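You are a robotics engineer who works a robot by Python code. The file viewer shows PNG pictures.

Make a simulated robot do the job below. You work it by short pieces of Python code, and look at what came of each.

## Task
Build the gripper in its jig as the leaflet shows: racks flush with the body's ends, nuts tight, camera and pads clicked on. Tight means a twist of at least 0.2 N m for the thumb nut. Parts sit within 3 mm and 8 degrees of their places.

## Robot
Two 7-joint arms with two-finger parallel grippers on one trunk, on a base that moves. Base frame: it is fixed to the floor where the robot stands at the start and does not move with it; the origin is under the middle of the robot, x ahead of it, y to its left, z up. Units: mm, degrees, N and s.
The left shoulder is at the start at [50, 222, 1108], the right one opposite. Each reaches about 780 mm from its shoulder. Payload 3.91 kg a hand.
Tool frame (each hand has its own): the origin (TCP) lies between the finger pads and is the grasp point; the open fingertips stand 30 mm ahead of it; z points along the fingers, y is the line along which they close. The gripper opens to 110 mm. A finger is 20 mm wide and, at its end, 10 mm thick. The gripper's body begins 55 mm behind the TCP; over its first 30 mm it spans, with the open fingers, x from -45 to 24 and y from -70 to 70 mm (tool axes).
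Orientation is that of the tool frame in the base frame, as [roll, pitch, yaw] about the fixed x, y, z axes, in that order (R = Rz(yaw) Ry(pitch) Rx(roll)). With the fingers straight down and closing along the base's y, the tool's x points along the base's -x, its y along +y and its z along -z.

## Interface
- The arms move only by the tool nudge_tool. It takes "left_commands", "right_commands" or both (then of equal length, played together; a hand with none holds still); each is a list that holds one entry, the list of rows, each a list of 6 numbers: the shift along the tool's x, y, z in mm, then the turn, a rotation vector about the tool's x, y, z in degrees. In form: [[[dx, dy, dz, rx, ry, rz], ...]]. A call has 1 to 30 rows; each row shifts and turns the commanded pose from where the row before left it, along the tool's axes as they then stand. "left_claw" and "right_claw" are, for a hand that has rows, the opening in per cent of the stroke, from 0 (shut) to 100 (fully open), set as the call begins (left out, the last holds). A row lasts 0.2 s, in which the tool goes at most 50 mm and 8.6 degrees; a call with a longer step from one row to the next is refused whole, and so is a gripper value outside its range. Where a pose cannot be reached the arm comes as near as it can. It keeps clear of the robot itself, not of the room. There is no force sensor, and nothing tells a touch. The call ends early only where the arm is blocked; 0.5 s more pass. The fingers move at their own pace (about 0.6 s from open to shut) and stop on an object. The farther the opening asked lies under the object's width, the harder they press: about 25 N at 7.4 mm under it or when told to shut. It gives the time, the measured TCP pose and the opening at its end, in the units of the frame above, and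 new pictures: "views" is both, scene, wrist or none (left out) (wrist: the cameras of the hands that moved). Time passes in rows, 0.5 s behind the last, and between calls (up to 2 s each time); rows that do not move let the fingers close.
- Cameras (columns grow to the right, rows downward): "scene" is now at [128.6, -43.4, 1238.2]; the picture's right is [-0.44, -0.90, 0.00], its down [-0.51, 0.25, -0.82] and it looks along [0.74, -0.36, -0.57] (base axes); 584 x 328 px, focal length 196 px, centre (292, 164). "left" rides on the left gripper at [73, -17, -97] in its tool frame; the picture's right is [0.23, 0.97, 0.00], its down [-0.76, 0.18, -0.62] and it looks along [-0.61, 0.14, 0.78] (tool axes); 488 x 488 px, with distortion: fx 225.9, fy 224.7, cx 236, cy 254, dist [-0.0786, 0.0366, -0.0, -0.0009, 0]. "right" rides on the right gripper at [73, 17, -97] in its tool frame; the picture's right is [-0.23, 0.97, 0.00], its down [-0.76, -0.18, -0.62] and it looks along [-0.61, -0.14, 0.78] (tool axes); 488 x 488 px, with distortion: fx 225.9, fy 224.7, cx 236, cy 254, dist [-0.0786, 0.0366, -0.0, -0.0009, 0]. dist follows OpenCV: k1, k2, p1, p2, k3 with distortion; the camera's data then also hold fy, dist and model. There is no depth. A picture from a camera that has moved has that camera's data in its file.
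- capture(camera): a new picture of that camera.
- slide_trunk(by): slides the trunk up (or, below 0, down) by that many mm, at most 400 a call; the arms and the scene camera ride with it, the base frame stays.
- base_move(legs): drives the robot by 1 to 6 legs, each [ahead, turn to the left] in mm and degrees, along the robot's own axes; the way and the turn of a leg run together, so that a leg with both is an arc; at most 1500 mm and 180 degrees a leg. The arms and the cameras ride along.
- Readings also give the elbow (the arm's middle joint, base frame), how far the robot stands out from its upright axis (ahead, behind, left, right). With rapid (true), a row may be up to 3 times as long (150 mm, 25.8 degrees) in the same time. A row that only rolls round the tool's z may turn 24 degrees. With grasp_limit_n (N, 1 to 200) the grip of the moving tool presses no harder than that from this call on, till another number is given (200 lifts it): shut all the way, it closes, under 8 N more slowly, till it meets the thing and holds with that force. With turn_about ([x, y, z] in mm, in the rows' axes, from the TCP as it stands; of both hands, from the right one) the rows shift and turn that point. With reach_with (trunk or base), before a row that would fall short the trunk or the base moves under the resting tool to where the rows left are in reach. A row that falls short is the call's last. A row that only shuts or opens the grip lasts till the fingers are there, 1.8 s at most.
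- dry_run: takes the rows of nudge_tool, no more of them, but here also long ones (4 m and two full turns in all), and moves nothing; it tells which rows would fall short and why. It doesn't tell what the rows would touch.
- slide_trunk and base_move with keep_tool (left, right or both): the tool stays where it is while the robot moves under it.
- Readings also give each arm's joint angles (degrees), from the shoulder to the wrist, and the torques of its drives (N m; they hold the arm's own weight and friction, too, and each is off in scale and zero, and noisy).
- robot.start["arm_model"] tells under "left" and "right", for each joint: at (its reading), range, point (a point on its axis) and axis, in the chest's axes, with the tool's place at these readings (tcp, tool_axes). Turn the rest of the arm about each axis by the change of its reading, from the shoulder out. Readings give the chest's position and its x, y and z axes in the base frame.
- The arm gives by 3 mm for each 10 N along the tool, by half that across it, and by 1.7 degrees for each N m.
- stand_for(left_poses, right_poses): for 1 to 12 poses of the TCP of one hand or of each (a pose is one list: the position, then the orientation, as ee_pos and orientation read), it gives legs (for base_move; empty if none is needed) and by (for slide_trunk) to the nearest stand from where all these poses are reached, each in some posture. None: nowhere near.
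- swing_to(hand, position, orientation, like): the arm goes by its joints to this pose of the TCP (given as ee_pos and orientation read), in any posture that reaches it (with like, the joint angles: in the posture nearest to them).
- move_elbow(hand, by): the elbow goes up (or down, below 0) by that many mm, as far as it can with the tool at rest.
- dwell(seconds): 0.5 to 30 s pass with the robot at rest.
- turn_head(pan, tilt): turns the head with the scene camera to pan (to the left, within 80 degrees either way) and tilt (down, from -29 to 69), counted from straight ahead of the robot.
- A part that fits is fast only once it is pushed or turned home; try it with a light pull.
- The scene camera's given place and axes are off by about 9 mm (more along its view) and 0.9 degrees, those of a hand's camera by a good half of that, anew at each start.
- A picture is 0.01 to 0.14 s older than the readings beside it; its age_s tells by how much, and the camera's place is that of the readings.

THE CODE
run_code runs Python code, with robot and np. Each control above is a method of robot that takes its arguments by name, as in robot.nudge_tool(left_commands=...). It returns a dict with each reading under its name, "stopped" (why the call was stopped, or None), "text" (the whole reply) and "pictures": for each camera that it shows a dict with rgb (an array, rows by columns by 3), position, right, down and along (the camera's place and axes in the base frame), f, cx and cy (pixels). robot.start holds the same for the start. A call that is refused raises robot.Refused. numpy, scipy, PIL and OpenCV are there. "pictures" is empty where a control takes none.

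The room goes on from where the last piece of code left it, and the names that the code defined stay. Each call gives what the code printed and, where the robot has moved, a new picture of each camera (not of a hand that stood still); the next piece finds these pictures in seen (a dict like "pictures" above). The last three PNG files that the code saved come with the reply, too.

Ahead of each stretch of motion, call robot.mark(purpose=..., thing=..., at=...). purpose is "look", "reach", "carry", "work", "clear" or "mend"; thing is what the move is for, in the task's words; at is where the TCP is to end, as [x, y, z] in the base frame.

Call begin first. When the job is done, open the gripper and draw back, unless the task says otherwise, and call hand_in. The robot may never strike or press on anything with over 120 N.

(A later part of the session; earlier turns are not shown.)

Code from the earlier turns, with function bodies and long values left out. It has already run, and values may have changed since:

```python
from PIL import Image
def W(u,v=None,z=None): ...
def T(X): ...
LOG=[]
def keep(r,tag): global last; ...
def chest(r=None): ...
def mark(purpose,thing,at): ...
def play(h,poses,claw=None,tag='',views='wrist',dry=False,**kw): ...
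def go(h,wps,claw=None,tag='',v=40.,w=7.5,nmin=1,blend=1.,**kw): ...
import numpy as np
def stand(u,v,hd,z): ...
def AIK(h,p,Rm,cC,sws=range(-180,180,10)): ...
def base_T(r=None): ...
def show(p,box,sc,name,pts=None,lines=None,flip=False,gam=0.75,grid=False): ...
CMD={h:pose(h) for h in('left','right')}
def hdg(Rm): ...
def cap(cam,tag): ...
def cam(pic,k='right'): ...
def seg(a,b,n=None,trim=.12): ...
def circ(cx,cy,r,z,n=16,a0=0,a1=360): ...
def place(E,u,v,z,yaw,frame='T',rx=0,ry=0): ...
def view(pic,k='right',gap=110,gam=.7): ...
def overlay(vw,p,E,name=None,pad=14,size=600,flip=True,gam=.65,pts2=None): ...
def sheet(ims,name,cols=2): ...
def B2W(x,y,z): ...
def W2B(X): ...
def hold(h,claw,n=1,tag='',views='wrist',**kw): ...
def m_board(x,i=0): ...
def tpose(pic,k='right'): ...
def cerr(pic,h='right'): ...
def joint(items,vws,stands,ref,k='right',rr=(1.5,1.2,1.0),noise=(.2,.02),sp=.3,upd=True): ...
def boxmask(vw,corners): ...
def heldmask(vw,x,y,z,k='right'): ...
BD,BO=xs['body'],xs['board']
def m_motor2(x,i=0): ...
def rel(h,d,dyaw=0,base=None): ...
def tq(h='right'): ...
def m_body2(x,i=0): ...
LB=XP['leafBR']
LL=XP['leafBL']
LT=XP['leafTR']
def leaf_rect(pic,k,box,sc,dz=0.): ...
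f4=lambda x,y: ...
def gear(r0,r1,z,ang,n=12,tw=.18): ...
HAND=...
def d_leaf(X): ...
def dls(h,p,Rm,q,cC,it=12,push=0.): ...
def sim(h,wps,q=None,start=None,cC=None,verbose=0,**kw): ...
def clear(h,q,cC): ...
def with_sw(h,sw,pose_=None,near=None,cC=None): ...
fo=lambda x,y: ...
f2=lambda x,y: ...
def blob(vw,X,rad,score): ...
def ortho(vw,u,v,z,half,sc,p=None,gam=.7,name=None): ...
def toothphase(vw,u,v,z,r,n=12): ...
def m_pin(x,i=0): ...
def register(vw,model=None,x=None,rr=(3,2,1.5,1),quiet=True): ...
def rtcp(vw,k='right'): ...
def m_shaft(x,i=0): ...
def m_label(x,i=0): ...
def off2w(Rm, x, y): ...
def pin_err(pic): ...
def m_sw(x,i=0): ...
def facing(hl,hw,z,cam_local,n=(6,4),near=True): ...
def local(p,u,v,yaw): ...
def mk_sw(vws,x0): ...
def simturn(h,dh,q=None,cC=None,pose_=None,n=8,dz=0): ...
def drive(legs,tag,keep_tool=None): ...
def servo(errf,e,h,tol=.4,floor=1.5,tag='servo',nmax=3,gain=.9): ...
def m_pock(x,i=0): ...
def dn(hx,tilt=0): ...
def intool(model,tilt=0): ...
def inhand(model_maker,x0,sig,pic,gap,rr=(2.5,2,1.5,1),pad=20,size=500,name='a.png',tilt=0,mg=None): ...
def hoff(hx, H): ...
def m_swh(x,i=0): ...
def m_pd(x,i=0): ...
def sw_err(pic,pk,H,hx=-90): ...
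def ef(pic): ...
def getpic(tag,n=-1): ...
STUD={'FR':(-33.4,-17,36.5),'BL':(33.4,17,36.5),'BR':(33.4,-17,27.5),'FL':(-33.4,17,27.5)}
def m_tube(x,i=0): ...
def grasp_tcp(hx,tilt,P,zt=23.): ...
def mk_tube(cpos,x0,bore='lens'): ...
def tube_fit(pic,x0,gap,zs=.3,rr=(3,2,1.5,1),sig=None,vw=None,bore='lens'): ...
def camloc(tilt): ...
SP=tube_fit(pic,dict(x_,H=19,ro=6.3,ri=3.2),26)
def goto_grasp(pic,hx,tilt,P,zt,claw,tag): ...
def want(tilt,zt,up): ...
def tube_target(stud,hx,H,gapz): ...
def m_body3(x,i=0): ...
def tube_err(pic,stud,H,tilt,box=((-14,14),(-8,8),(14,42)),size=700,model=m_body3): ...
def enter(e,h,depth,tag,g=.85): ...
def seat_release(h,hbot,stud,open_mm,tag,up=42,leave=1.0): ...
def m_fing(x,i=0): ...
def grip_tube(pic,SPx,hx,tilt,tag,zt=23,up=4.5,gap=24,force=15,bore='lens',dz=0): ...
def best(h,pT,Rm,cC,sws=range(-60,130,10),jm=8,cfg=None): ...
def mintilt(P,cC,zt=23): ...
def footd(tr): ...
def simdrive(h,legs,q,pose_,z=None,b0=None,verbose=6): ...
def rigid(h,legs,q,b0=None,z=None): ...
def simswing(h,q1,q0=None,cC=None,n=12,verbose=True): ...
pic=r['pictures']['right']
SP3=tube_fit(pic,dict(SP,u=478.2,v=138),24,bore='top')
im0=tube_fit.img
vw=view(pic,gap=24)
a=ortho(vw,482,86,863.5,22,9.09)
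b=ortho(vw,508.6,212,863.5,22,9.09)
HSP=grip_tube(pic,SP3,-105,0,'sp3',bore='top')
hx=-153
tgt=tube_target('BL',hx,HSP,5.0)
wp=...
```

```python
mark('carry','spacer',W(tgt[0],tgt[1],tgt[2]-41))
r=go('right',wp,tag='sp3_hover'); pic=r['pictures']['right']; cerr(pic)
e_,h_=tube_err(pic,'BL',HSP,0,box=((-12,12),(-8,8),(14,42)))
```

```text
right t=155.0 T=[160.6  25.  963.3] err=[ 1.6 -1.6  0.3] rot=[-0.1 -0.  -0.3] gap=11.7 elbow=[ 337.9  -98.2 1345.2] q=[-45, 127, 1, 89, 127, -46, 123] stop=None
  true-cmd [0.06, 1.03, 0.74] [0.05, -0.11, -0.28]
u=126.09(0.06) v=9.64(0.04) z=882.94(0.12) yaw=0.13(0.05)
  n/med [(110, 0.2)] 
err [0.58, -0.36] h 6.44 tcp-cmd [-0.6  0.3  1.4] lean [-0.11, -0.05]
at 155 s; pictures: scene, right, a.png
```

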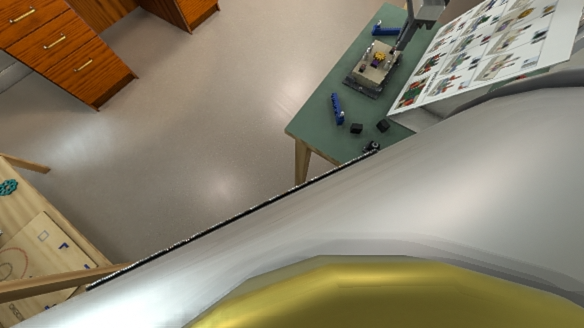

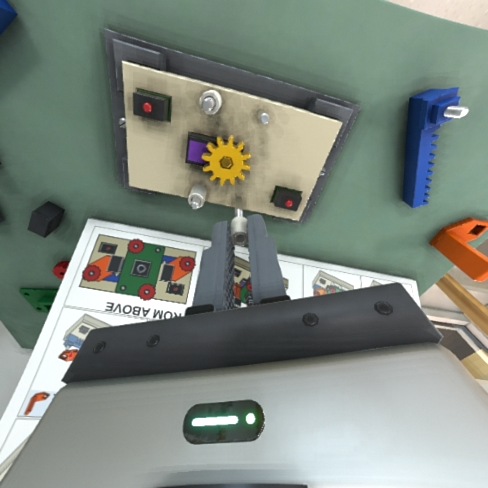

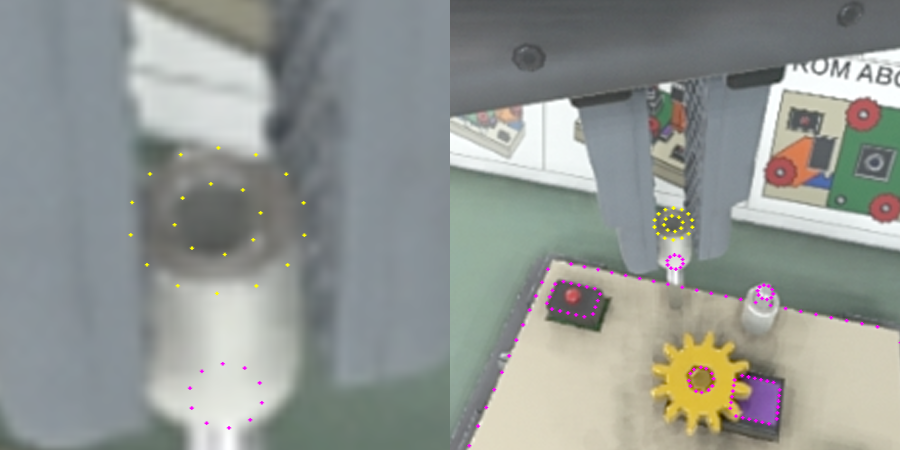

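```python
pic=enter(e_,h_,4,'sp3_in1'); e_,h_=tube_err(pic,'BL',HSP,0,box=((-12,12),(-8,8),(14,42)))
x=inhand(mk_tube(camloc(0),HSP,'top'),HSP,dict(u=.7,v=.5,z=2),pic,last['right_finger_gap'],size=400,name='b.png')
```

```text
right t=156.1 T=[159.7  24.8 953.6] err=[ 0.3 -1.6  1. ] rot=[-0.2 -0.3 -0.3] gap=11.7 elbow=[ 330.2  -95.5 1341. ] q=[-47, 127, 1, 88, 127, -45, 123] stop=None
u=126.44(0.05) v=8.98(0.04) z=883.16(0.11) yaw=0.08(0.05)
  n/med [(111, 0.22)] 
err [0.46, -0.13] h -3.87 tcp-cmd [-1.1  0.4  1.6] lean [-0.21, -0.0]
u=0.71(0.44) v=0.24(0.16) z=-18.67(0.71)
  n/med [(19, 0.09)]
at 156 s; pictures: scene, right, a.png, b.png
```

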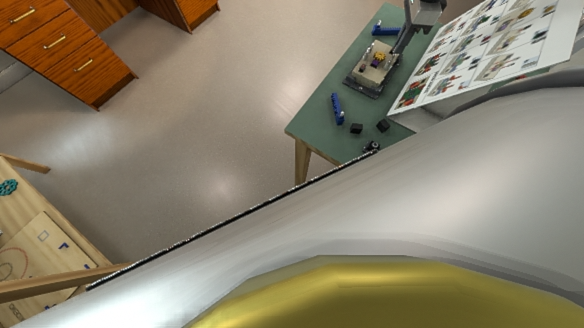

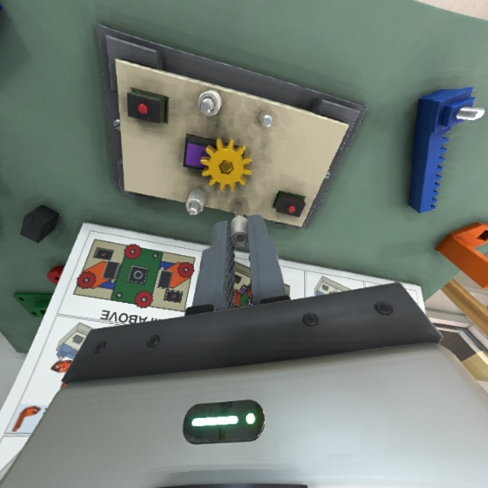

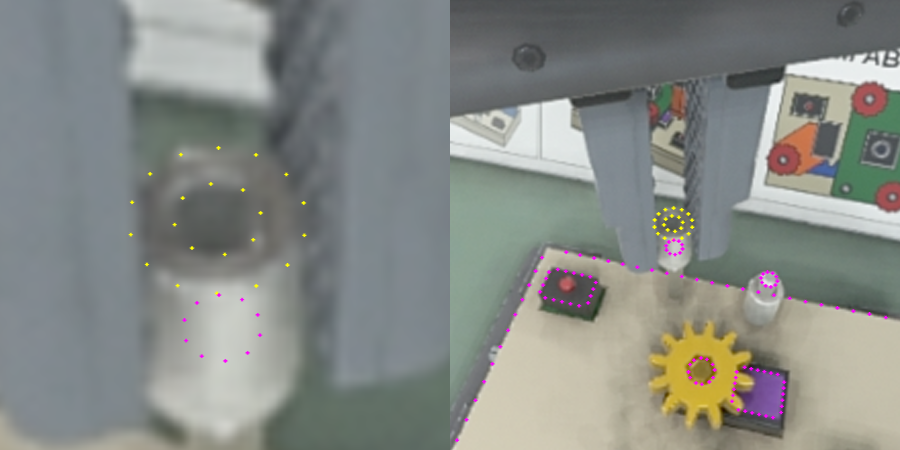

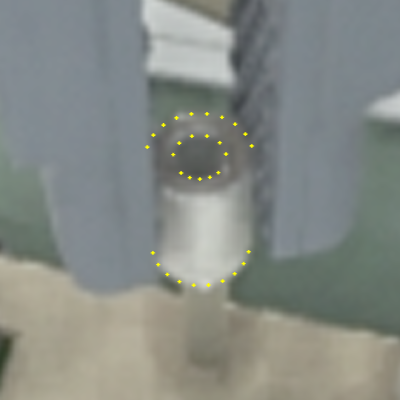

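```python
pic=seat_release(h_,0,'BL',18,'sp3')
cerr(pic)
v2=register(view(pic,gap=18),m_body3,quiet=False)
s_=T(B2W(*STUD['BL']))
E=place(np.vstack([circ(0,0,6.1,19,14),circ(0,0,6.1,0,14),circ(0,0,2.9,36.5,8)]),s_[0],s_[1],BD['z'],0)
overlay(v2,v2['p'],E,'a.png',pad=30,size=500)
print(HAND.tolist())
cC=chest()
for hx in (-90,-105,-135,-150,-165,-180):
    out=[]
    for tl in (4,8,12,16):
        m=[]
        for dz in (0,60,120,180,240):
            pT=grasp_tcp(hx,tl,[525,162,863])+[-dz*.08,-dz*.1,dz]; b=best('right',pT,dn(hx,tl),cC,cfg=-1)
            m.append((-99,-99,0) if b is None else (b[3],b[4],b[2][3]))
        m=np.array(m); out.append((tl,*m.min(0).round().astype(int).tolist()))
    print(hx,out)
```

```text
right t=156.9 T=[159.3  26.2 921.4] err=[-0.2 -0.1  0.5] rot=[-0.2 -0.3 -0.3] gap=11.8 elbow=[ 320.8  -90.6 1320.6] q=[-55, 127, 4, 86, 127, -42, 122] stop=None
right t=157.7 T=[158.2  27.1 920.2] err=[-1.2  0.7 -0.7] rot=[-0.1 -0.3 -0.3] gap=18.2 elbow=[ 324.   -89.8 1319.2] q=[-55, 127, 5, 86, 127, -42, 122] stop=None
  true-cmd [-0.48, 0.14, 0.11] [-0.08, -0.22, -0.18]
u=125.98(0.05) v=8.67(0.04) z=883.12(0.08) yaw=0.15(0.04)
  n/med [(103, 0.23)] 
[[-45.0, -54.0, -55.0], [-45.0, -54.0, -85.0], [-45.0, 0.0, -55.0], [-45.0, 0.0, -85.0], [-45.0, 54.0, -55.0], [-45.0, 54.0, -85.0], [24.0, -54.0, -55.0], [24.0, -54.0, -85.0], [24.0, 0.0, -55.0], [24.0, 0.0, -85.0], [24.0, 54.0, -55.0], [24.0, 54.0, -85.0], [-48.0, -60.0, -120.0], [-48.0, 0.0, -120.0], [-48.0, 60.0, -120.0], [40.0, -60.0, -120.0], [40.0, 0.0, -120.0], [40.0, 60.0, -120.0], [97.0, -10.0, -82.0], [97.0, -10.0, -130.0], [97.0, 45.0, -82.0], [97.0, 45.0, -130.0], [0.0, -35.0, 30.0], [0.0, -35.0, 0.0], [0.0, -35.0, -30.0], [0.0, 35.0, 30.0], [0.0, 35.0, 0.0], [0.0, 35.0, -30.0]]
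-90 [(4, 25, 11, 30), (8, 25, 11, 41), (12, 25, 11, 48), (16, 25, 11, 55)]
-105 [(4, 28, 3, 31), (8, 30, 6, 42), (12, 32, 9, 50), (16, 35, 11, 56)]
-135 [(4, 32, 2, 29), (8, 39, 9, 40), (12, 45, 13, 47), (16, 49, 11, 53)]
-150 [(4, 33, 8, 27), (8, 42, 13, 37), (12, 50, 3, 43), (16, 44, 1, 48)]
-165 [(4, 34, 19, 23), (8, 44, 12, 32), (12, 51, 1, 37), (16, 38, -2, 41)]
-180 [(4, 31, 31, 17), (8, 40, 19, 24), (12, 40, 9, 28), (16, 35, 4, 30)]
at 158 s; pictures: scene, right, a.png
```

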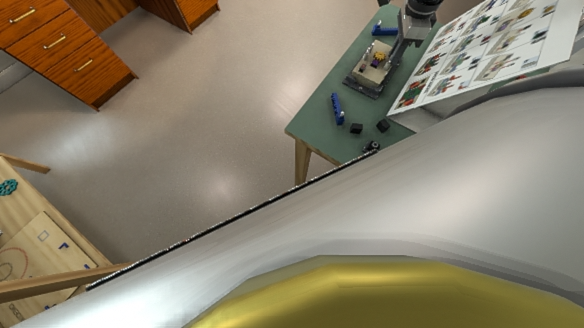

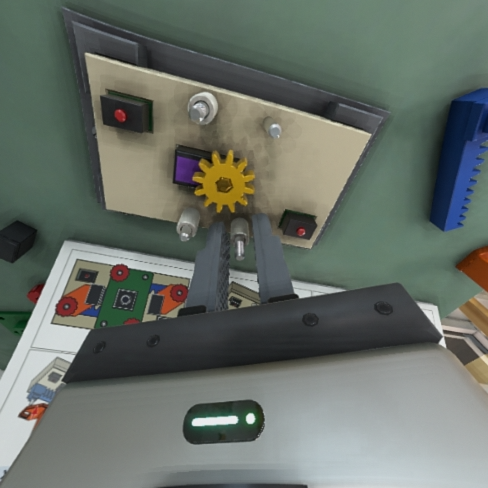

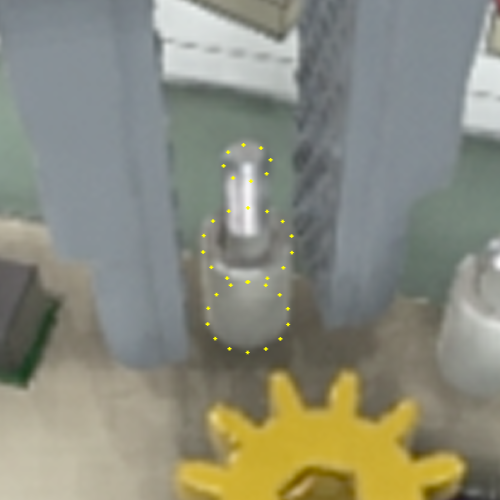

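```python
s0=[e for e in LOG if e['cam']=='scene'][0]['p']
Ls=[np.linspace(W(596,v,700),W(596,v,1400),8) for v in (-300,0,160,270,400)]+[np.linspace(W(596,-400,z),W(596,600,z),8) for z in (850,1100)]
a=show(s0,(100,0,400,230),3,None,lines=Ls)
p3=cam(getpic('sp3_pre'))
Ls=[np.linspace(W(596,v,850),W(596,v,1100),8) for v in (100,200,300,400)]+[np.linspace(W(574,-100,849),W(574,332,849),12)]
b=show(p3,(0,0,488,400),2,'b.png',lines=Ls,flip=True)
Image.fromarray(a).save('a.png')
Image.fromarray(np.hstack([getpic('over1')['rgb'],getpic('pin_pre')['rgb']])).save('c.png')
```

```text
at 158 s; pictures: b.png, a.png, c.png
```

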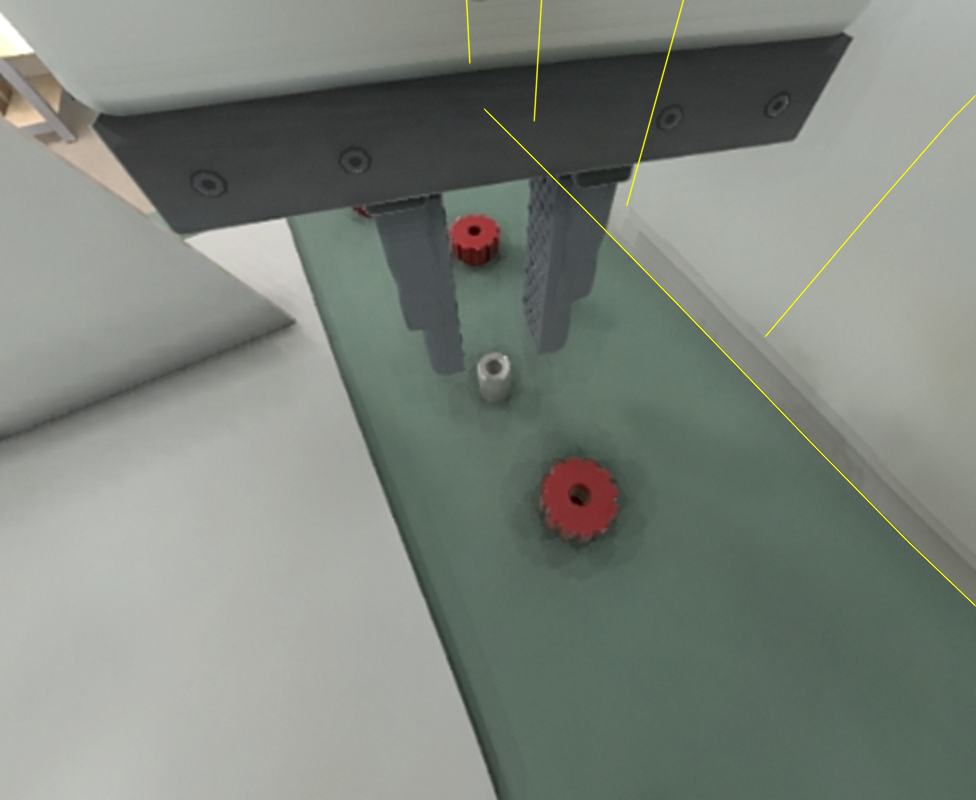

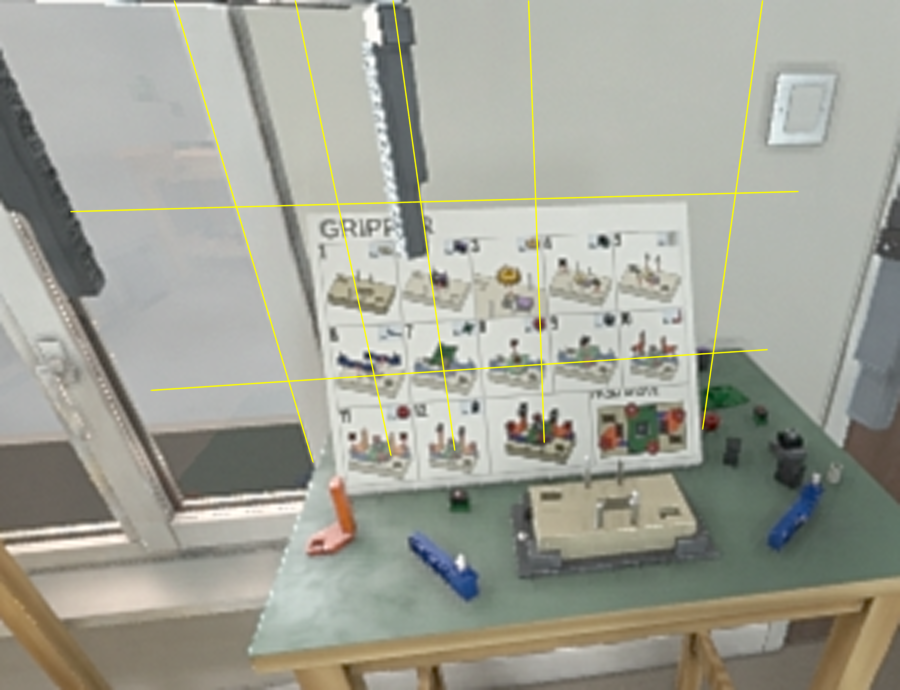

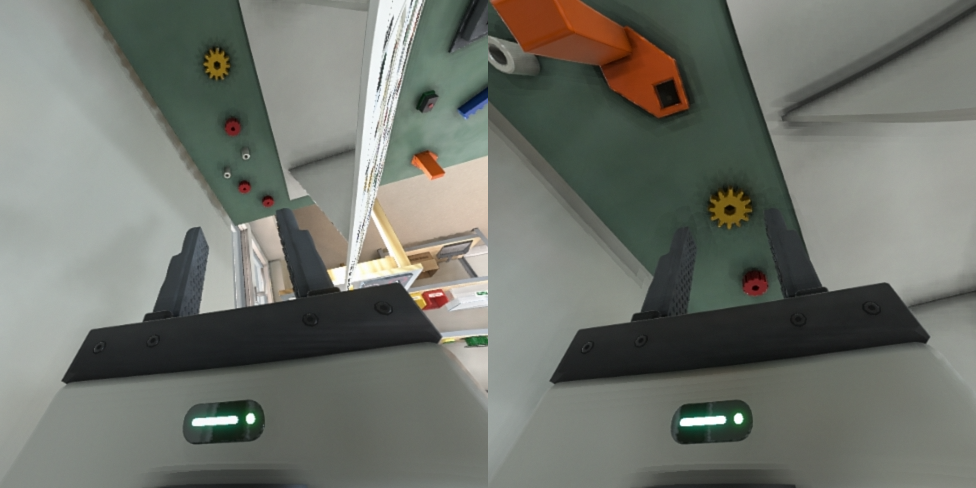

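```python
hx,tl=-172,7
g=grasp_tcp(hx,tl,[525,162,863])
wp=[rel('right',[0,0,45]),(W(300,70,1188),dn(-160,0)),(W(440,105,1190),dn(hx,5)),(W(515,130,1130),dn(hx,tl)),(W(g[0],g[1]-8,1000),dn(hx,tl)),(W(g[0],g[1],g[2]+30),dn(hx,tl))]
q=sim('right',wp+[(W(*g),dn(hx,tl))],verbose=4)
```

```text
[159, 26, 931] [-53, 126, 4, 87, 127, -43, 122] sw 34 el [326, -92, 1325] cl 99 66 e 0.0
   [182, 33, 1002] [-33, 124, -5, 91, 126, -52, 121] sw 40 el [369, -107, 1361] cl 120 81 e 0.0
   [223, 46, 1067] [-14, 124, -17, 91, 127, -61, 117] sw 44 el [413, -129, 1385] cl 116 78 e 0.0
   [265, 59, 1132] [-1, 127, -24, 88, 131, -71, 111] sw 47 el [441, -154, 1405] cl 105 76 e 0.0
   [313, 73, 1185] [6, 129, -30, 81, 133, -79, 105] sw 49 el [459, -172, 1415] cl 87 62 e 0.0
   [387, 92, 1189] [11, 129, -40, 75, 131, -82, 101] sw 48 el [476, -179, 1411] cl 70 41 e 0.0
   [457, 111, 1175] [15, 126, -48, 67, 129, -82, 96] sw 47 el [489, -174, 1395] cl 57 81 e 0.0
   [509, 130, 1125] [17, 119, -56, 59, 127, -77, 89] sw 46 el [498, -158, 1361] cl 48 41 e 0.0
   [519, 144, 1051] [17, 110, -60, 54, 125, -71, 87] sw 44 el [496, -136, 1319] cl 44 29 e 0.0
   [522, 156, 974] [16, 99, -61, 45, 123, -66, 85] sw 45 el [486, -117, 1263] cl 42 29 e 0.0
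   [522, 162, 896] [18, 84, -58, 30, 116, -65, 81] sw 52 el [465, -108, 1190] cl 42 29 e 0.0
   [522, 162, 886] [19, 82, -57, 27, 115, -65, 80] sw 54 el [460, -107, 1180] cl 42 29 e 0.0
 sim: arm 42 hand 25 err 0.0 jm 13 elbow_u 498 sw 54 q [19, 82, -57, 27, 115, -65, 80]
at 158 s; pictures: none, as the robot has not moved
```

```python
play('right',[rel('right',[0,0,16]),rel('right',[0,0,42])],tag='sp3_up',views='none')
mark('reach','spacer',W(*g))
r=go('right',wp[1:],claw=24/1.1,tag='sp4_pre'); pic=r['pictures']['right']; cerr(pic)
SP4=tube_fit(pic,dict(SP,u=524.5,v=162),24,bore='top')
```

```text
right t=158.6 T=[158.   25.  964.2] err=[-1.5 -1.4  1.3] rot=[ 0.1  0.  -0.1] gap=18.2 elbow=[ 334.9  -99.  1348.1] q=[-45, 127, 0, 89, 128, -46, 122] stop=None
right t=163.1 T=[523.1 160.3 916.3] err=[ 0.9 -1.3  0.5] rot=[-0.2 -0.1 -0. ] gap=24.2 elbow=[ 472.7 -109.8 1211. ] q=[16, 89, -60, 35, 119, -65, 83] stop=None
  true-cmd [0.15, 0.21, 0.34] [-0.19, 0.01, -0.02]
u=525.60(0.21) v=161.14(0.09) z=867.37(0.30) ro=6.04(0.07) ri=3.13(0.10)
  n/med [(31, 0.15)]
at 163 s; pictures: scene, right, a.png
```

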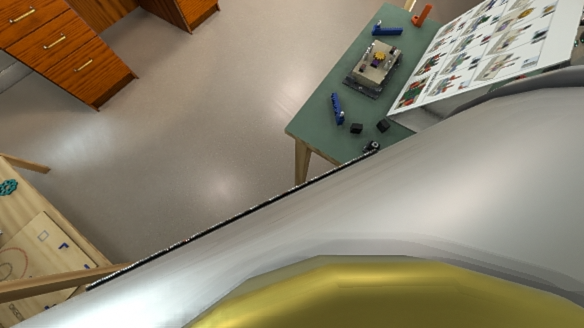

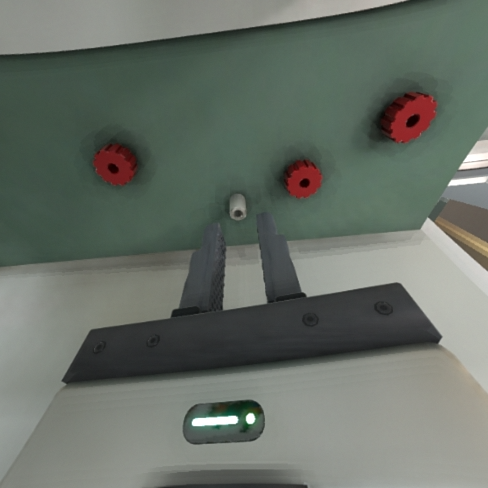

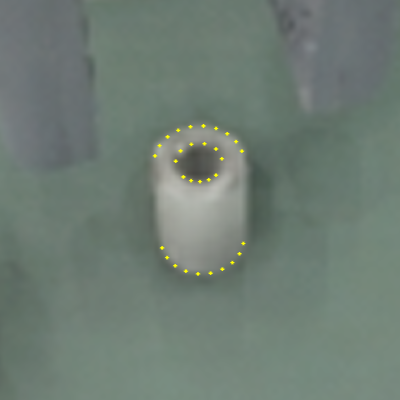

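```python
SP4.update(ro=6.1,ri=3.0,z=867.4)
HSP=grip_tube(pic,SP4,hx,tl,'sp4',bore='top'); print(HSP)
cerr(getpic('sp4_grip')); print(T(tpose(getpic('sp4_grip'))[0]))
hx2=-180; tgt=tube_target('FL',hx2,HSP,4.0)+[.5,-.3,0]
p0=T(CMD['right'][0])
wp=[(W(p0[0],p0[1]-6,1000),dn(hx,tl)),(W(515,130,1135),dn(hx,tl)),(W(440,105,1195),dn(hx,5)),(W(310,70,1192),dn(-175,5)),(W(tgt[0]+10,tgt[1]+2,1010),dn(hx2,tl)),(W(*tgt),dn(hx2,tl))]
q=sim('right',wp,verbose=5)
```

```text
d [  0.5  -1.1 -30.4]
right t=164.1 T=[521.2 158.8 885.5] err=[-1.5 -1.8  0.1] rot=[-0.2 -0.1 -0. ] gap=24.2 elbow=[ 462.2 -107.3 1186.7] q=[17, 84, -59, 30, 118, -64, 81] stop=None
u=-3.87(0.33) v=-0.70(0.10) z=-18.53(0.39)
  n/med [(31, 0.16)] 
right t=164.8 T=[521.3 158.7 885.6] err=[-1.4 -1.9  0.2] rot=[-0.2 -0.1 -0. ] gap=11.8 elbow=[ 462.2 -107.3 1186.7] q=[17, 84, -59, 30, 118, -64, 81] stop=None
u=-3.97(0.24) v=0.44(0.16) z=-18.50(0.29)
  n/med [(15, 0.19)] 
{'u': np.float64(-3.972089175816716), 'v': np.float64(0.4395555961661295), 'z': np.float64(-18.501216854294707), 'ro': np.float64(6.1), 'ri': np.float64(3.0), 'H': np.float64(19.0)}
  true-cmd [0.32, -0.9, -0.17] [-0.11, -0.09, -0.05]
[523.  159.6 885.2]
   [523, 160, 895] [17, 85, -59, 31, 117, -64, 82] sw 50 el [467, -108, 1193] cl 41 28 e 0.0
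   [522, 154, 993] [15, 102, -61, 48, 124, -67, 86] sw 44 el [489, -121, 1278] cl 41 25 e 0.0
   [518, 138, 1090] [17, 115, -59, 56, 127, -74, 87] sw 44 el [497, -147, 1342] cl 46 33 e 0.0
   [475, 117, 1167] [15, 125, -51, 64, 129, -81, 93] sw 46 el [490, -171, 1388] cl 56 75 e 0.0
   [390, 91, 1194] [9, 131, -40, 75, 132, -81, 106] sw 45 el [468, -181, 1418] cl 78 47 e 0.0
   [299, 68, 1180] [-1, 134, -28, 83, 135, -77, 121] sw 41 el [431, -173, 1431] cl 115 76 e 0.0
   [224, 53, 1118] [-17, 134, -17, 86, 136, -68, 133] sw 35 el [381, -147, 1420] cl 151 111 e 0.0
   [151, 39, 1055] [-37, 137, -4, 83, 138, -60, 142] sw 30 el [313, -126, 1394] cl 184 145 e 0.0
   [94, 27, 982] [-57, 140, 9, 75, 137, -56, 150] sw 29 el [257, -110, 1342] cl 149 160 e 0.0
   [88, 26, 953] [-63, 140, 12, 73, 135, -54, 150] sw 29 el [248, -105, 1321] cl 120 150 e 0.0
 sim: arm 41 hand 25 err 0.0 jm 3 elbow_u 497 sw 29 q [-63, 140, 12, 73, 135, -54, 150]
at 165 s; pictures: scene, right, a.png, b.png
```

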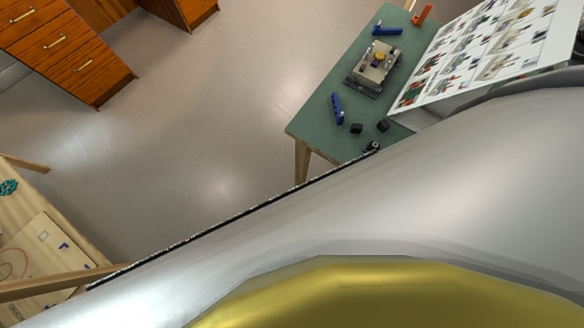

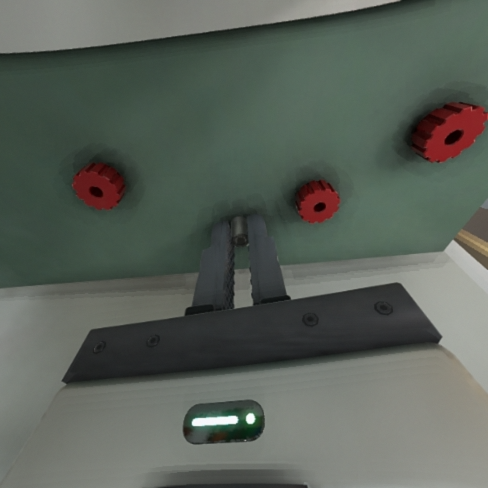

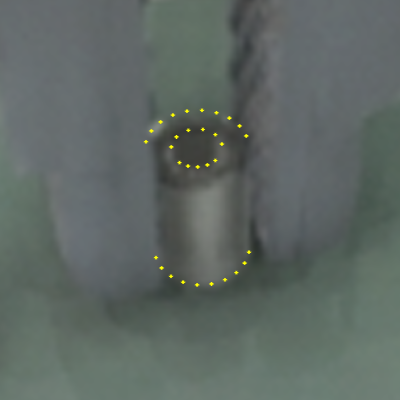

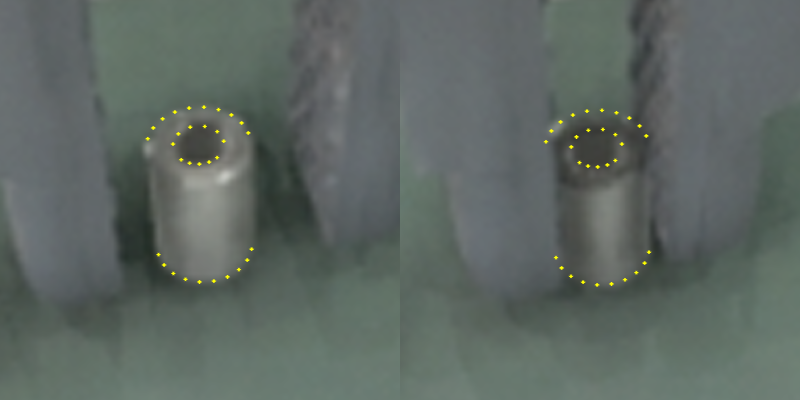

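```python
for sw in range(0,100,10):
    print(sw,[x[1].round().astype(int).tolist() for x in AIK('right',W(tgt[0],tgt[1],tgt[2]-32),dn(hx2,tl),chest(),[sw]) if x[1][5]<0])
go('right',wp+[(W(tgt[0],tgt[1],tgt[2]-32),dn(hx2,tl))],dry=True)
```

```text
0 []
10 []
20 []
30 []
40 []
50 [[104, 51, -142, 71, 113, -62, 159]]
60 [[97, 55, -129, 71, 104, -68, 161]]
70 [[89, 58, -113, 71, 95, -73, 162]]
80 [[78, 59, -96, 71, 87, -79, 162]]
90 [[67, 59, -78, 71, 79, -85, 161]]
every row is in reach
at 165 s; pictures: scene
```

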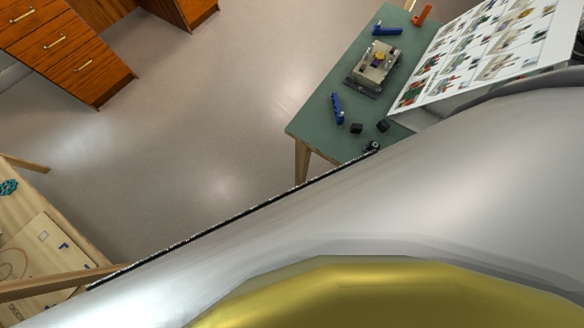

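```python
def marg(pT,Rm,cC,br='up',cfg=-1,sws=range(0,100,5)):
    o=[(round(m),sw,q.round().astype(int).tolist()) for sw,q,m in AIK('right',W(*pT),Rm,cC,sws) if np.sign(q[5])==cfg and (br!='up' or q[1]>95 and q[0]<60) and clear('right',q,cC)[0]>20]
    return max(o) if o else None
bx,by,bh=base_T()
for hd,z in ((150,1231),(150,1180),(150,1130),(160,1231),(170,1231),(160,1180)):
    cC=stand(bx,by,hd,z); print(hd,z)
    for h_x in (-180,-90,-27,0):
        t_=tube_target('FL',h_x,HSP,-27); print('   ',h_x,marg(t_,dn(h_x,tl),cC))
```

```text
150 1231
    -180 None
    -90 (5, 30, [-61, 137, 11, 83, 122, -38, 72])
    -27 (7, 30, [-59, 134, 8, 83, 133, -34, -2])
    0 (6, 25, [-60, 136, 4, 81, 148, -34, -41])
150 1180
    -180 (7, 30, [-59, 140, 11, 74, 136, -56, 150])
    -90 (13, 40, [-53, 132, 14, 87, 116, -48, 75])
    -27 (16, 40, [-50, 129, 11, 87, 124, -43, 3])
    0 (15, 40, [-51, 128, 11, 84, 130, -45, -30])
150 1130
    -180 (12, 45, [-54, 132, 22, 76, 123, -68, 156])
    -90 (19, 50, [-47, 127, 20, 88, 111, -59, 76])
    -27 (23, 50, [-43, 124, 15, 88, 118, -54, 6])
    0 (22, 50, [-44, 124, 16, 85, 123, -55, -26])
160 1231
    -180 (10, 35, [-56, 123, 6, 80, 124, -51, 156])
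    -90 (19, 45, [-47, 115, 5, 91, 102, -45, 81])
    -27 (25, 50, [-41, 108, 2, 91, 106, -44, 10])
    0 (24, 50, [-42, 108, 3, 88, 112, -45, -24])
170 1231
    -180 (25, 20, [-39, 122, -25, 87, 138, -40, 147])
    -90 (48, 65, [50, 99, -80, 97, 85, -59, 81])
    -27 (44, 60, [45, 103, -78, 96, 95, -50, 10])
    0 (45, 60, [46, 102, -79, 93, 101, -51, -23])
160 1180
    -180 (18, 35, [-44, 126, -1, 84, 127, -55, 154])
    -90 (34, 55, [-32, 111, 2, 95, 99, -56, 80])
    -27 (46, 70, [-20, 98, 0, 94, 95, -62, 12])
    0 (44, 70, [-22, 98, 2, 91, 100, -63, -19])
at 165 s; pictures: none, as the robot has not moved
```

```python
hx2=-185; tgt=tube_target('FL',hx2,HSP,4.0)+[.5,-.3,0]
Pt=(W(310,55,1192),dn(-185,tl))
wp=[(W(p0[0],p0[1]-6,1000),dn(hx,tl)),(W(515,130,1135),dn(hx,tl)),(W(440,105,1195),dn(-176,tl)),Pt]
q=sim('right',wp)
ps2,cC2=rigid('right',[[0,18]],q)
q=sim('right',[(W(*tgt),dn(hx2,tl)),(W(*(tgt-[0,0,31])),dn(hx2,tl))],q=q,start=ps2,cC=cC2,verbose=4)
mark('carry','spacer',W(tgt[0],tgt[1],tgt[2]-31))
r=go('right',wp,tag='sp4_top',views='none')
```

```text
sim: arm 41 hand 25 err 0.0 jm 10 elbow_u 497 sw 39 q [0, 137, -30, 85, 136, -79, 130]
 rigid: arm 115 hand 72 end [ 108.   35. 1192.] hx -167 elbow [ 298. -155. 1443.]
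   [107, 35, 1182] [0, 136, -31, 86, 136, -78, 131] sw 39 el [298, -152, 1440] cl 215 240 e 0.0
   [101, 32, 1105] [-6, 131, -32, 90, 133, -67, 140] sw 36 el [282, -132, 1418] cl 207 210 e 0.0
   [95, 29, 1028] [-16, 126, -29, 91, 131, -57, 149] sw 33 el [259, -109, 1386] cl 195 181 e 0.0
   [89, 27, 951] [-32, 120, -21, 87, 128, -49, 157] sw 31 el [235, -89, 1341] cl 118 146 e 0.0
   [89, 27, 922] [-40, 117, -15, 85, 127, -47, 158] sw 30 el [227, -83, 1322] cl 89 136 e 0.0
 sim: arm 89 hand 136 err 0.0 jm 11 elbow_u 298 sw 30 q [-40, 117, -15, 85, 127, -47, 158]
right t=168.1 T=[ 310.    53.8 1192.9] err=[-0.  -1.2  0.9] rot=[-0.1 -0.2  0.1] gap=11.7 elbow=[ 453.6 -175.9 1420.8] q=[5, 132, -26, 85, 129, -84, 134] stop=None
at 168 s; pictures: scene, right
```

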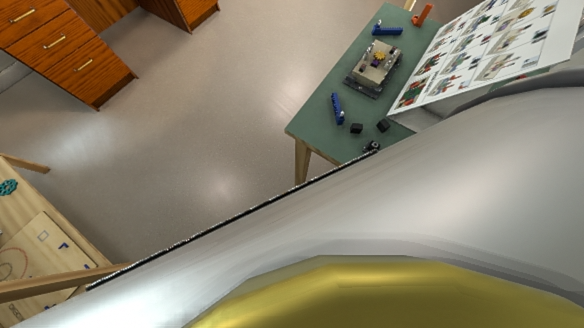

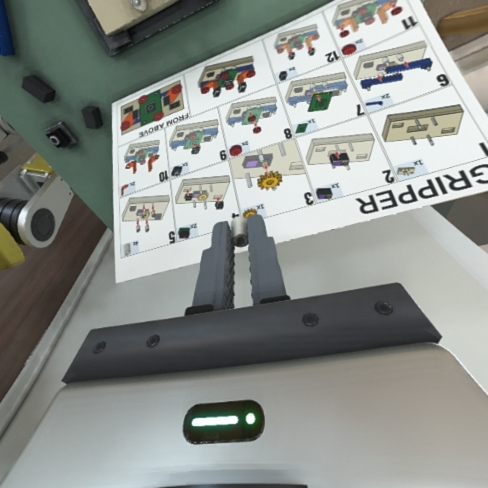

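```python
pic_leaf=cap('right','leaf_top')
pic=drive([[0,18]],'turn2')
wp=[(W(*tgt),dn(hx2,tl))]
q=sim('right',wp+[(W(*(tgt-[0,0,31])),dn(hx2,tl))])
if not last['stopped']:
    r=go('right',wp,tag='sp4_hover'); pic=r['pictures']['right']; cerr(pic)
    e_,h_=tube_err(pic,'FL',HSP,tl,box=((-12,12),(-8,8),(14,42)))
```

```text
None [ 271.7 -591.8  167.7]
right t=169.6 T=[ 110.7   36.1 1193.3] err=[ 0.5 -0.2  0.3] rot=[-0.1 -0.  -0.1] gap=11.7 elbow=[ 317.6 -140.8 1421.1] q=[5, 132, -26, 85, 129, -84, 134] stop=None
 sim: arm 89 hand 136 err 0.0 jm 9 elbow_u 316 sw 41 q [-37, 111, -10, 85, 116, -53, 163]
right t=171.5 T=[ 88.2  23.4 953.6] err=[-0.3 -3.1  1. ] rot=[-0.  -0.2  0. ] gap=11.7 elbow=[ 266.1  -76.3 1319.5] q=[-25, 112, -17, 88, 116, -57, 163] stop=None
  true-cmd [-0.13, -1.42, 1.57] [0.05, -0.25, -0.01]
u=127.59(0.11) v=7.97(0.07) z=882.90(0.15) yaw=-0.04(0.07)
  n/med [(79, 0.26)] 
err [1.73, 0.62] h 6.33 tcp-cmd [-2.4 -0.3  2.3] lean [-0.25, -0.05]
at 172 s; pictures: scene, right, left, a.png
```

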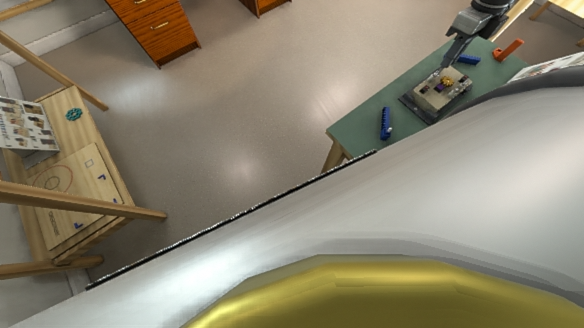

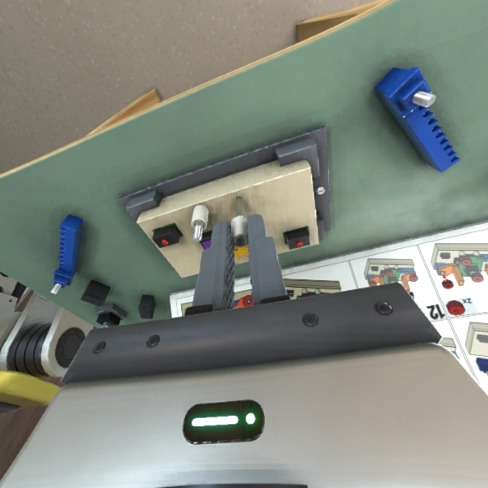

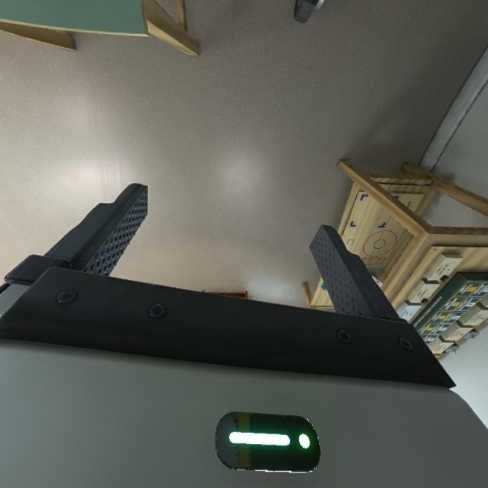

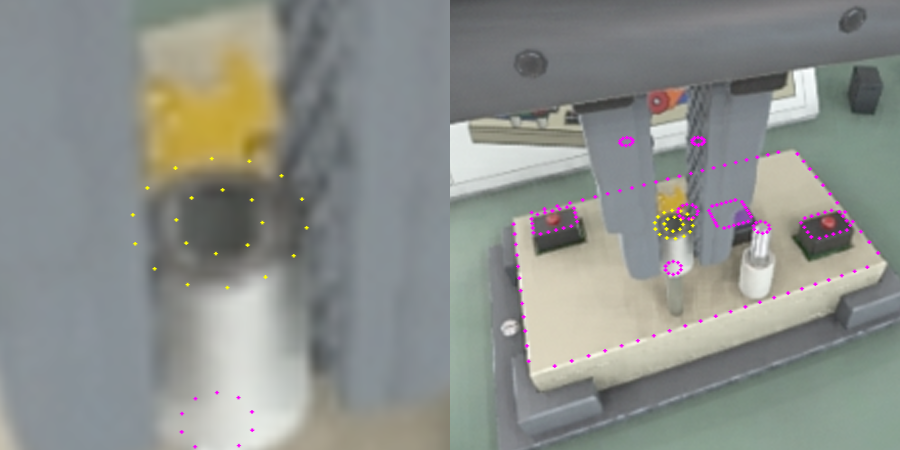

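```python
def m_studs(x,i=0):
    cp=W2B(m_studs.c); E=[]
    for n,(a,b,h) in STUD.items():
        az=np.degrees(np.arctan2(cp[1]-b,cp[0]-a))
        if n in m_studs.sp:
            E+=[circ(a,b,6.1,0,8,az-80,az+80),circ(a,b,6.1,19,3,az+95,az+140),circ(a,b,6.1,19,3,az-140,az-95)]
            for s_ in(-1,1): E.append(seg([a+6.1*np.cos(np.radians(az+s_*90)),b+6.1*np.sin(np.radians(az+s_*90)),1],[a+6.1*np.cos(np.radians(az+s_*90)),b+6.1*np.sin(np.radians(az+s_*90)),18],4))
        else: E+=[circ(a,b,2.9,0,6,az-80,az+80)]
    return place(np.vstack(E),x['u'],x['v'],x['z'],x['yaw'])
m_studs.c=cam(pic)['position']; m_studs.sp=['FR']
vh=tube_err.vh; v0=heldmask(view(pic,gap=11.7),(-12,12),(-8,8),(14,42))
E=np.vstack([m_studs(BD),place(circ(0,0,2.9,0,10),*T(B2W(*STUD['FR'])),0)])
Ez=E[np.linalg.norm(T(E[:,:3])[:,:2]-[92,9],axis=1)<35]
sheet([overlay(v0,v0['p'],Ez,None,pad=14,size=560,pts2=m_body3(BD)),overlay(vh,vh['p'],Ez,None,pad=14,size=560,pts2=m_body3(BD))],'a.png')
def m_all(x,i=0): return np.vstack([m_body3(x),m_studs(x)])
v3=register(v0,m_all,quiet=False)
v4=register(v0,lambda x,i=0:np.vstack([m_body3(x)[68:],m_studs(x)]),quiet=False)
overlay(vh,vh['p'],m_body3(BD),'b.png',pad=14,size=900)
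```

```text
u=126.87(0.11) v=7.98(0.07) z=883.07(0.14) yaw=0.27(0.07)
  n/med [(107, 0.29)] 
u=126.79(0.18) v=7.82(0.11) z=882.88(0.23) yaw=0.14(0.08)
  n/med [(56, 0.25)]
at 172 s; pictures: a.png, b.png
```

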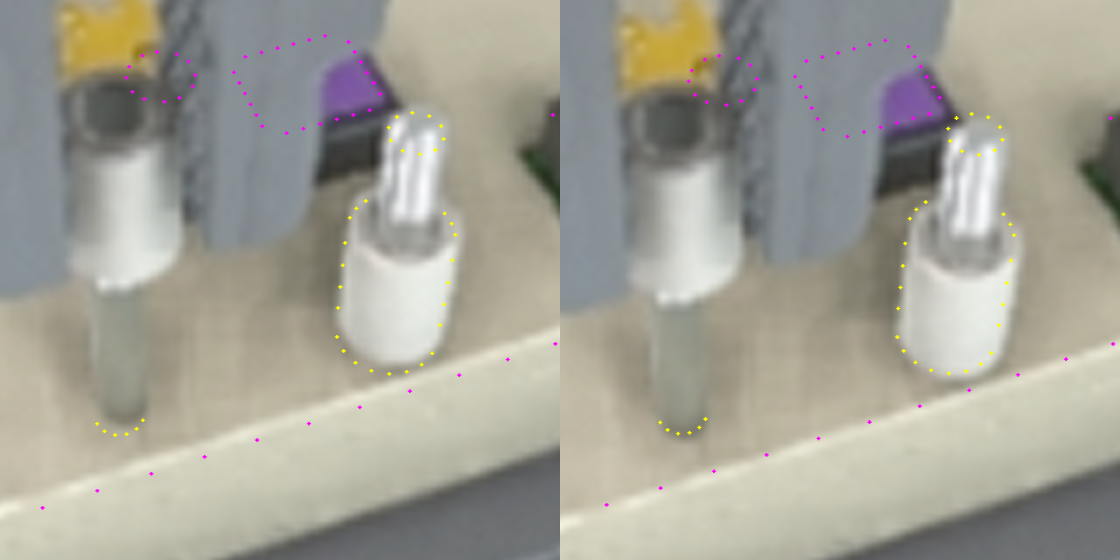

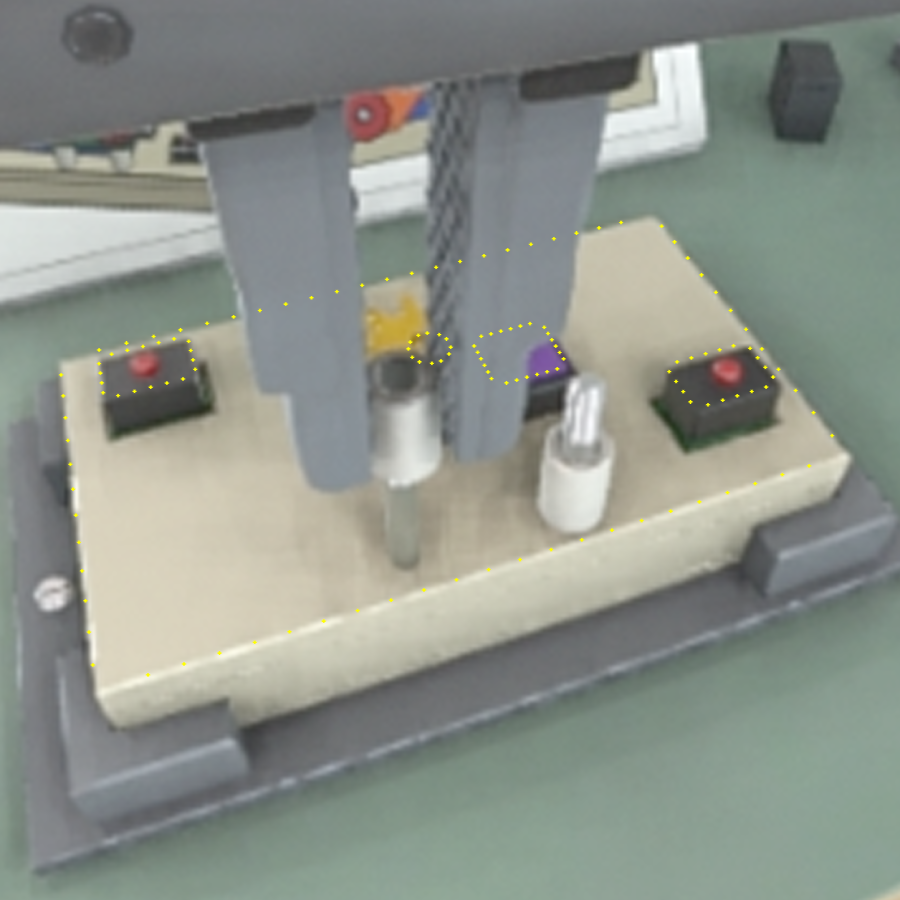

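```python
m_st2=lambda x,i=0:np.vstack([m_body3(x)[68:],m_studs(x)])
e_,h_=tube_err(pic,'FL',HSP,tl,box=((-12,12),(-8,8),(14,42)),model=m_st2)
pic=enter(e_,h_,4,'sp4_in1'); m_studs.c=cam(pic)['position']; e_,h_=tube_err(pic,'FL',HSP,tl,box=((-12,12),(-8,8),(14,42)),model=m_st2)
x=inhand(mk_tube(camloc(tl),HSP,'top'),HSP,dict(u=.7,v=.5,z=2),pic,last['right_finger_gap'],size=400,name='b.png',tilt=tl)
```

```text
u=126.79(0.18) v=7.82(0.11) z=882.88(0.23) yaw=0.14(0.08)
  n/med [(56, 0.25)] 
err [0.88, 0.36] h 6.36 tcp-cmd [-1.5 -0.1  2.3] lean [-0.25, -0.05]
right t=172.6 T=[ 90.2  25.5 943.3] err=[ 0.9 -1.4  1. ] rot=[-0.  -0.2  0. ] gap=11.7 elbow=[ 267.7  -76.2 1311.9] q=[-28, 111, -15, 87, 115, -56, 164] stop=None
u=127.04(0.17) v=8.01(0.10) z=883.93(0.20) yaw=0.24(0.08)
  n/med [(55, 0.24)] 
err [0.31, -0.4] h -4.9 tcp-cmd [-1.7  0.4  1.4] lean [-0.3, 0.03]
u=-3.86(0.50) v=0.45(0.17) z=-18.75(0.65)
  n/med [(16, 0.07)]
at 173 s; pictures: scene, right, a.png, b.png
```

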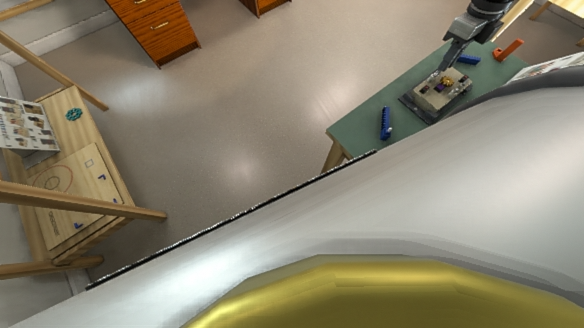

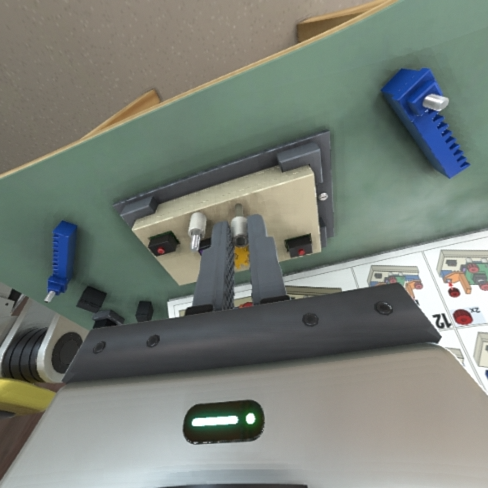

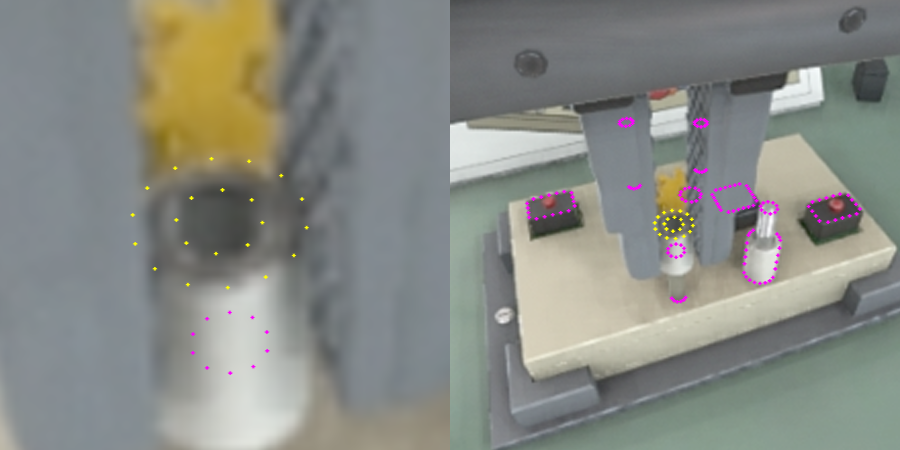

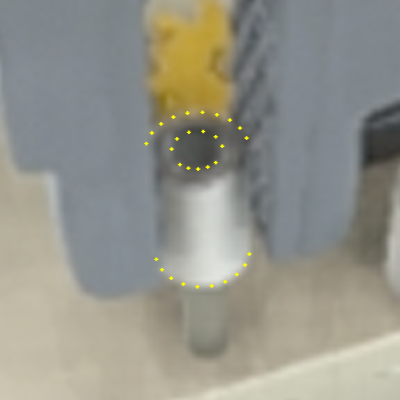

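```python
pic=seat_release(-4.4,0,'FL',18,'sp4'); cerr(pic)
print(LL,LB,LT,np.linalg.norm(LB-LL),np.linalg.norm(LT-LB))
pl=getpic('sp3_hover')
im=leaf_rect(pic_leaf,'right',(0,0,420,300),2.4); Image.fromarray(im).save('a.png')
show(cam(pic),(190,170,310,290),6,'b.png',flip=True)
```

```text
right t=173.7 T=[ 90.   23.9 922.1] err=[ 0.8 -3.   1.9] rot=[-0.  -0.3  0.1] gap=11.7 elbow=[ 258.1  -70.4 1300. ] q=[-35, 110, -11, 86, 114, -54, 164] stop=None
right t=174.3 T=[ 90.4  24.5 921.1] err=[ 1.1 -2.4  0.9] rot=[-0.  -0.3  0.1] gap=17.9 elbow=[ 259.8  -73.9 1299.9] q=[-35, 110, -10, 86, 114, -54, 164] stop=None
  true-cmd [-1.28, -0.64, 1.39] [0.08, -0.31, 0.02]
[715.8 -16.7 857.1] [ 599.3 -416.3  853.9] [ 739.4 -458.2 1112.9] 416.24559892746765 297.4389031985725
at 174 s; pictures: scene, right, a.png, b.png
```

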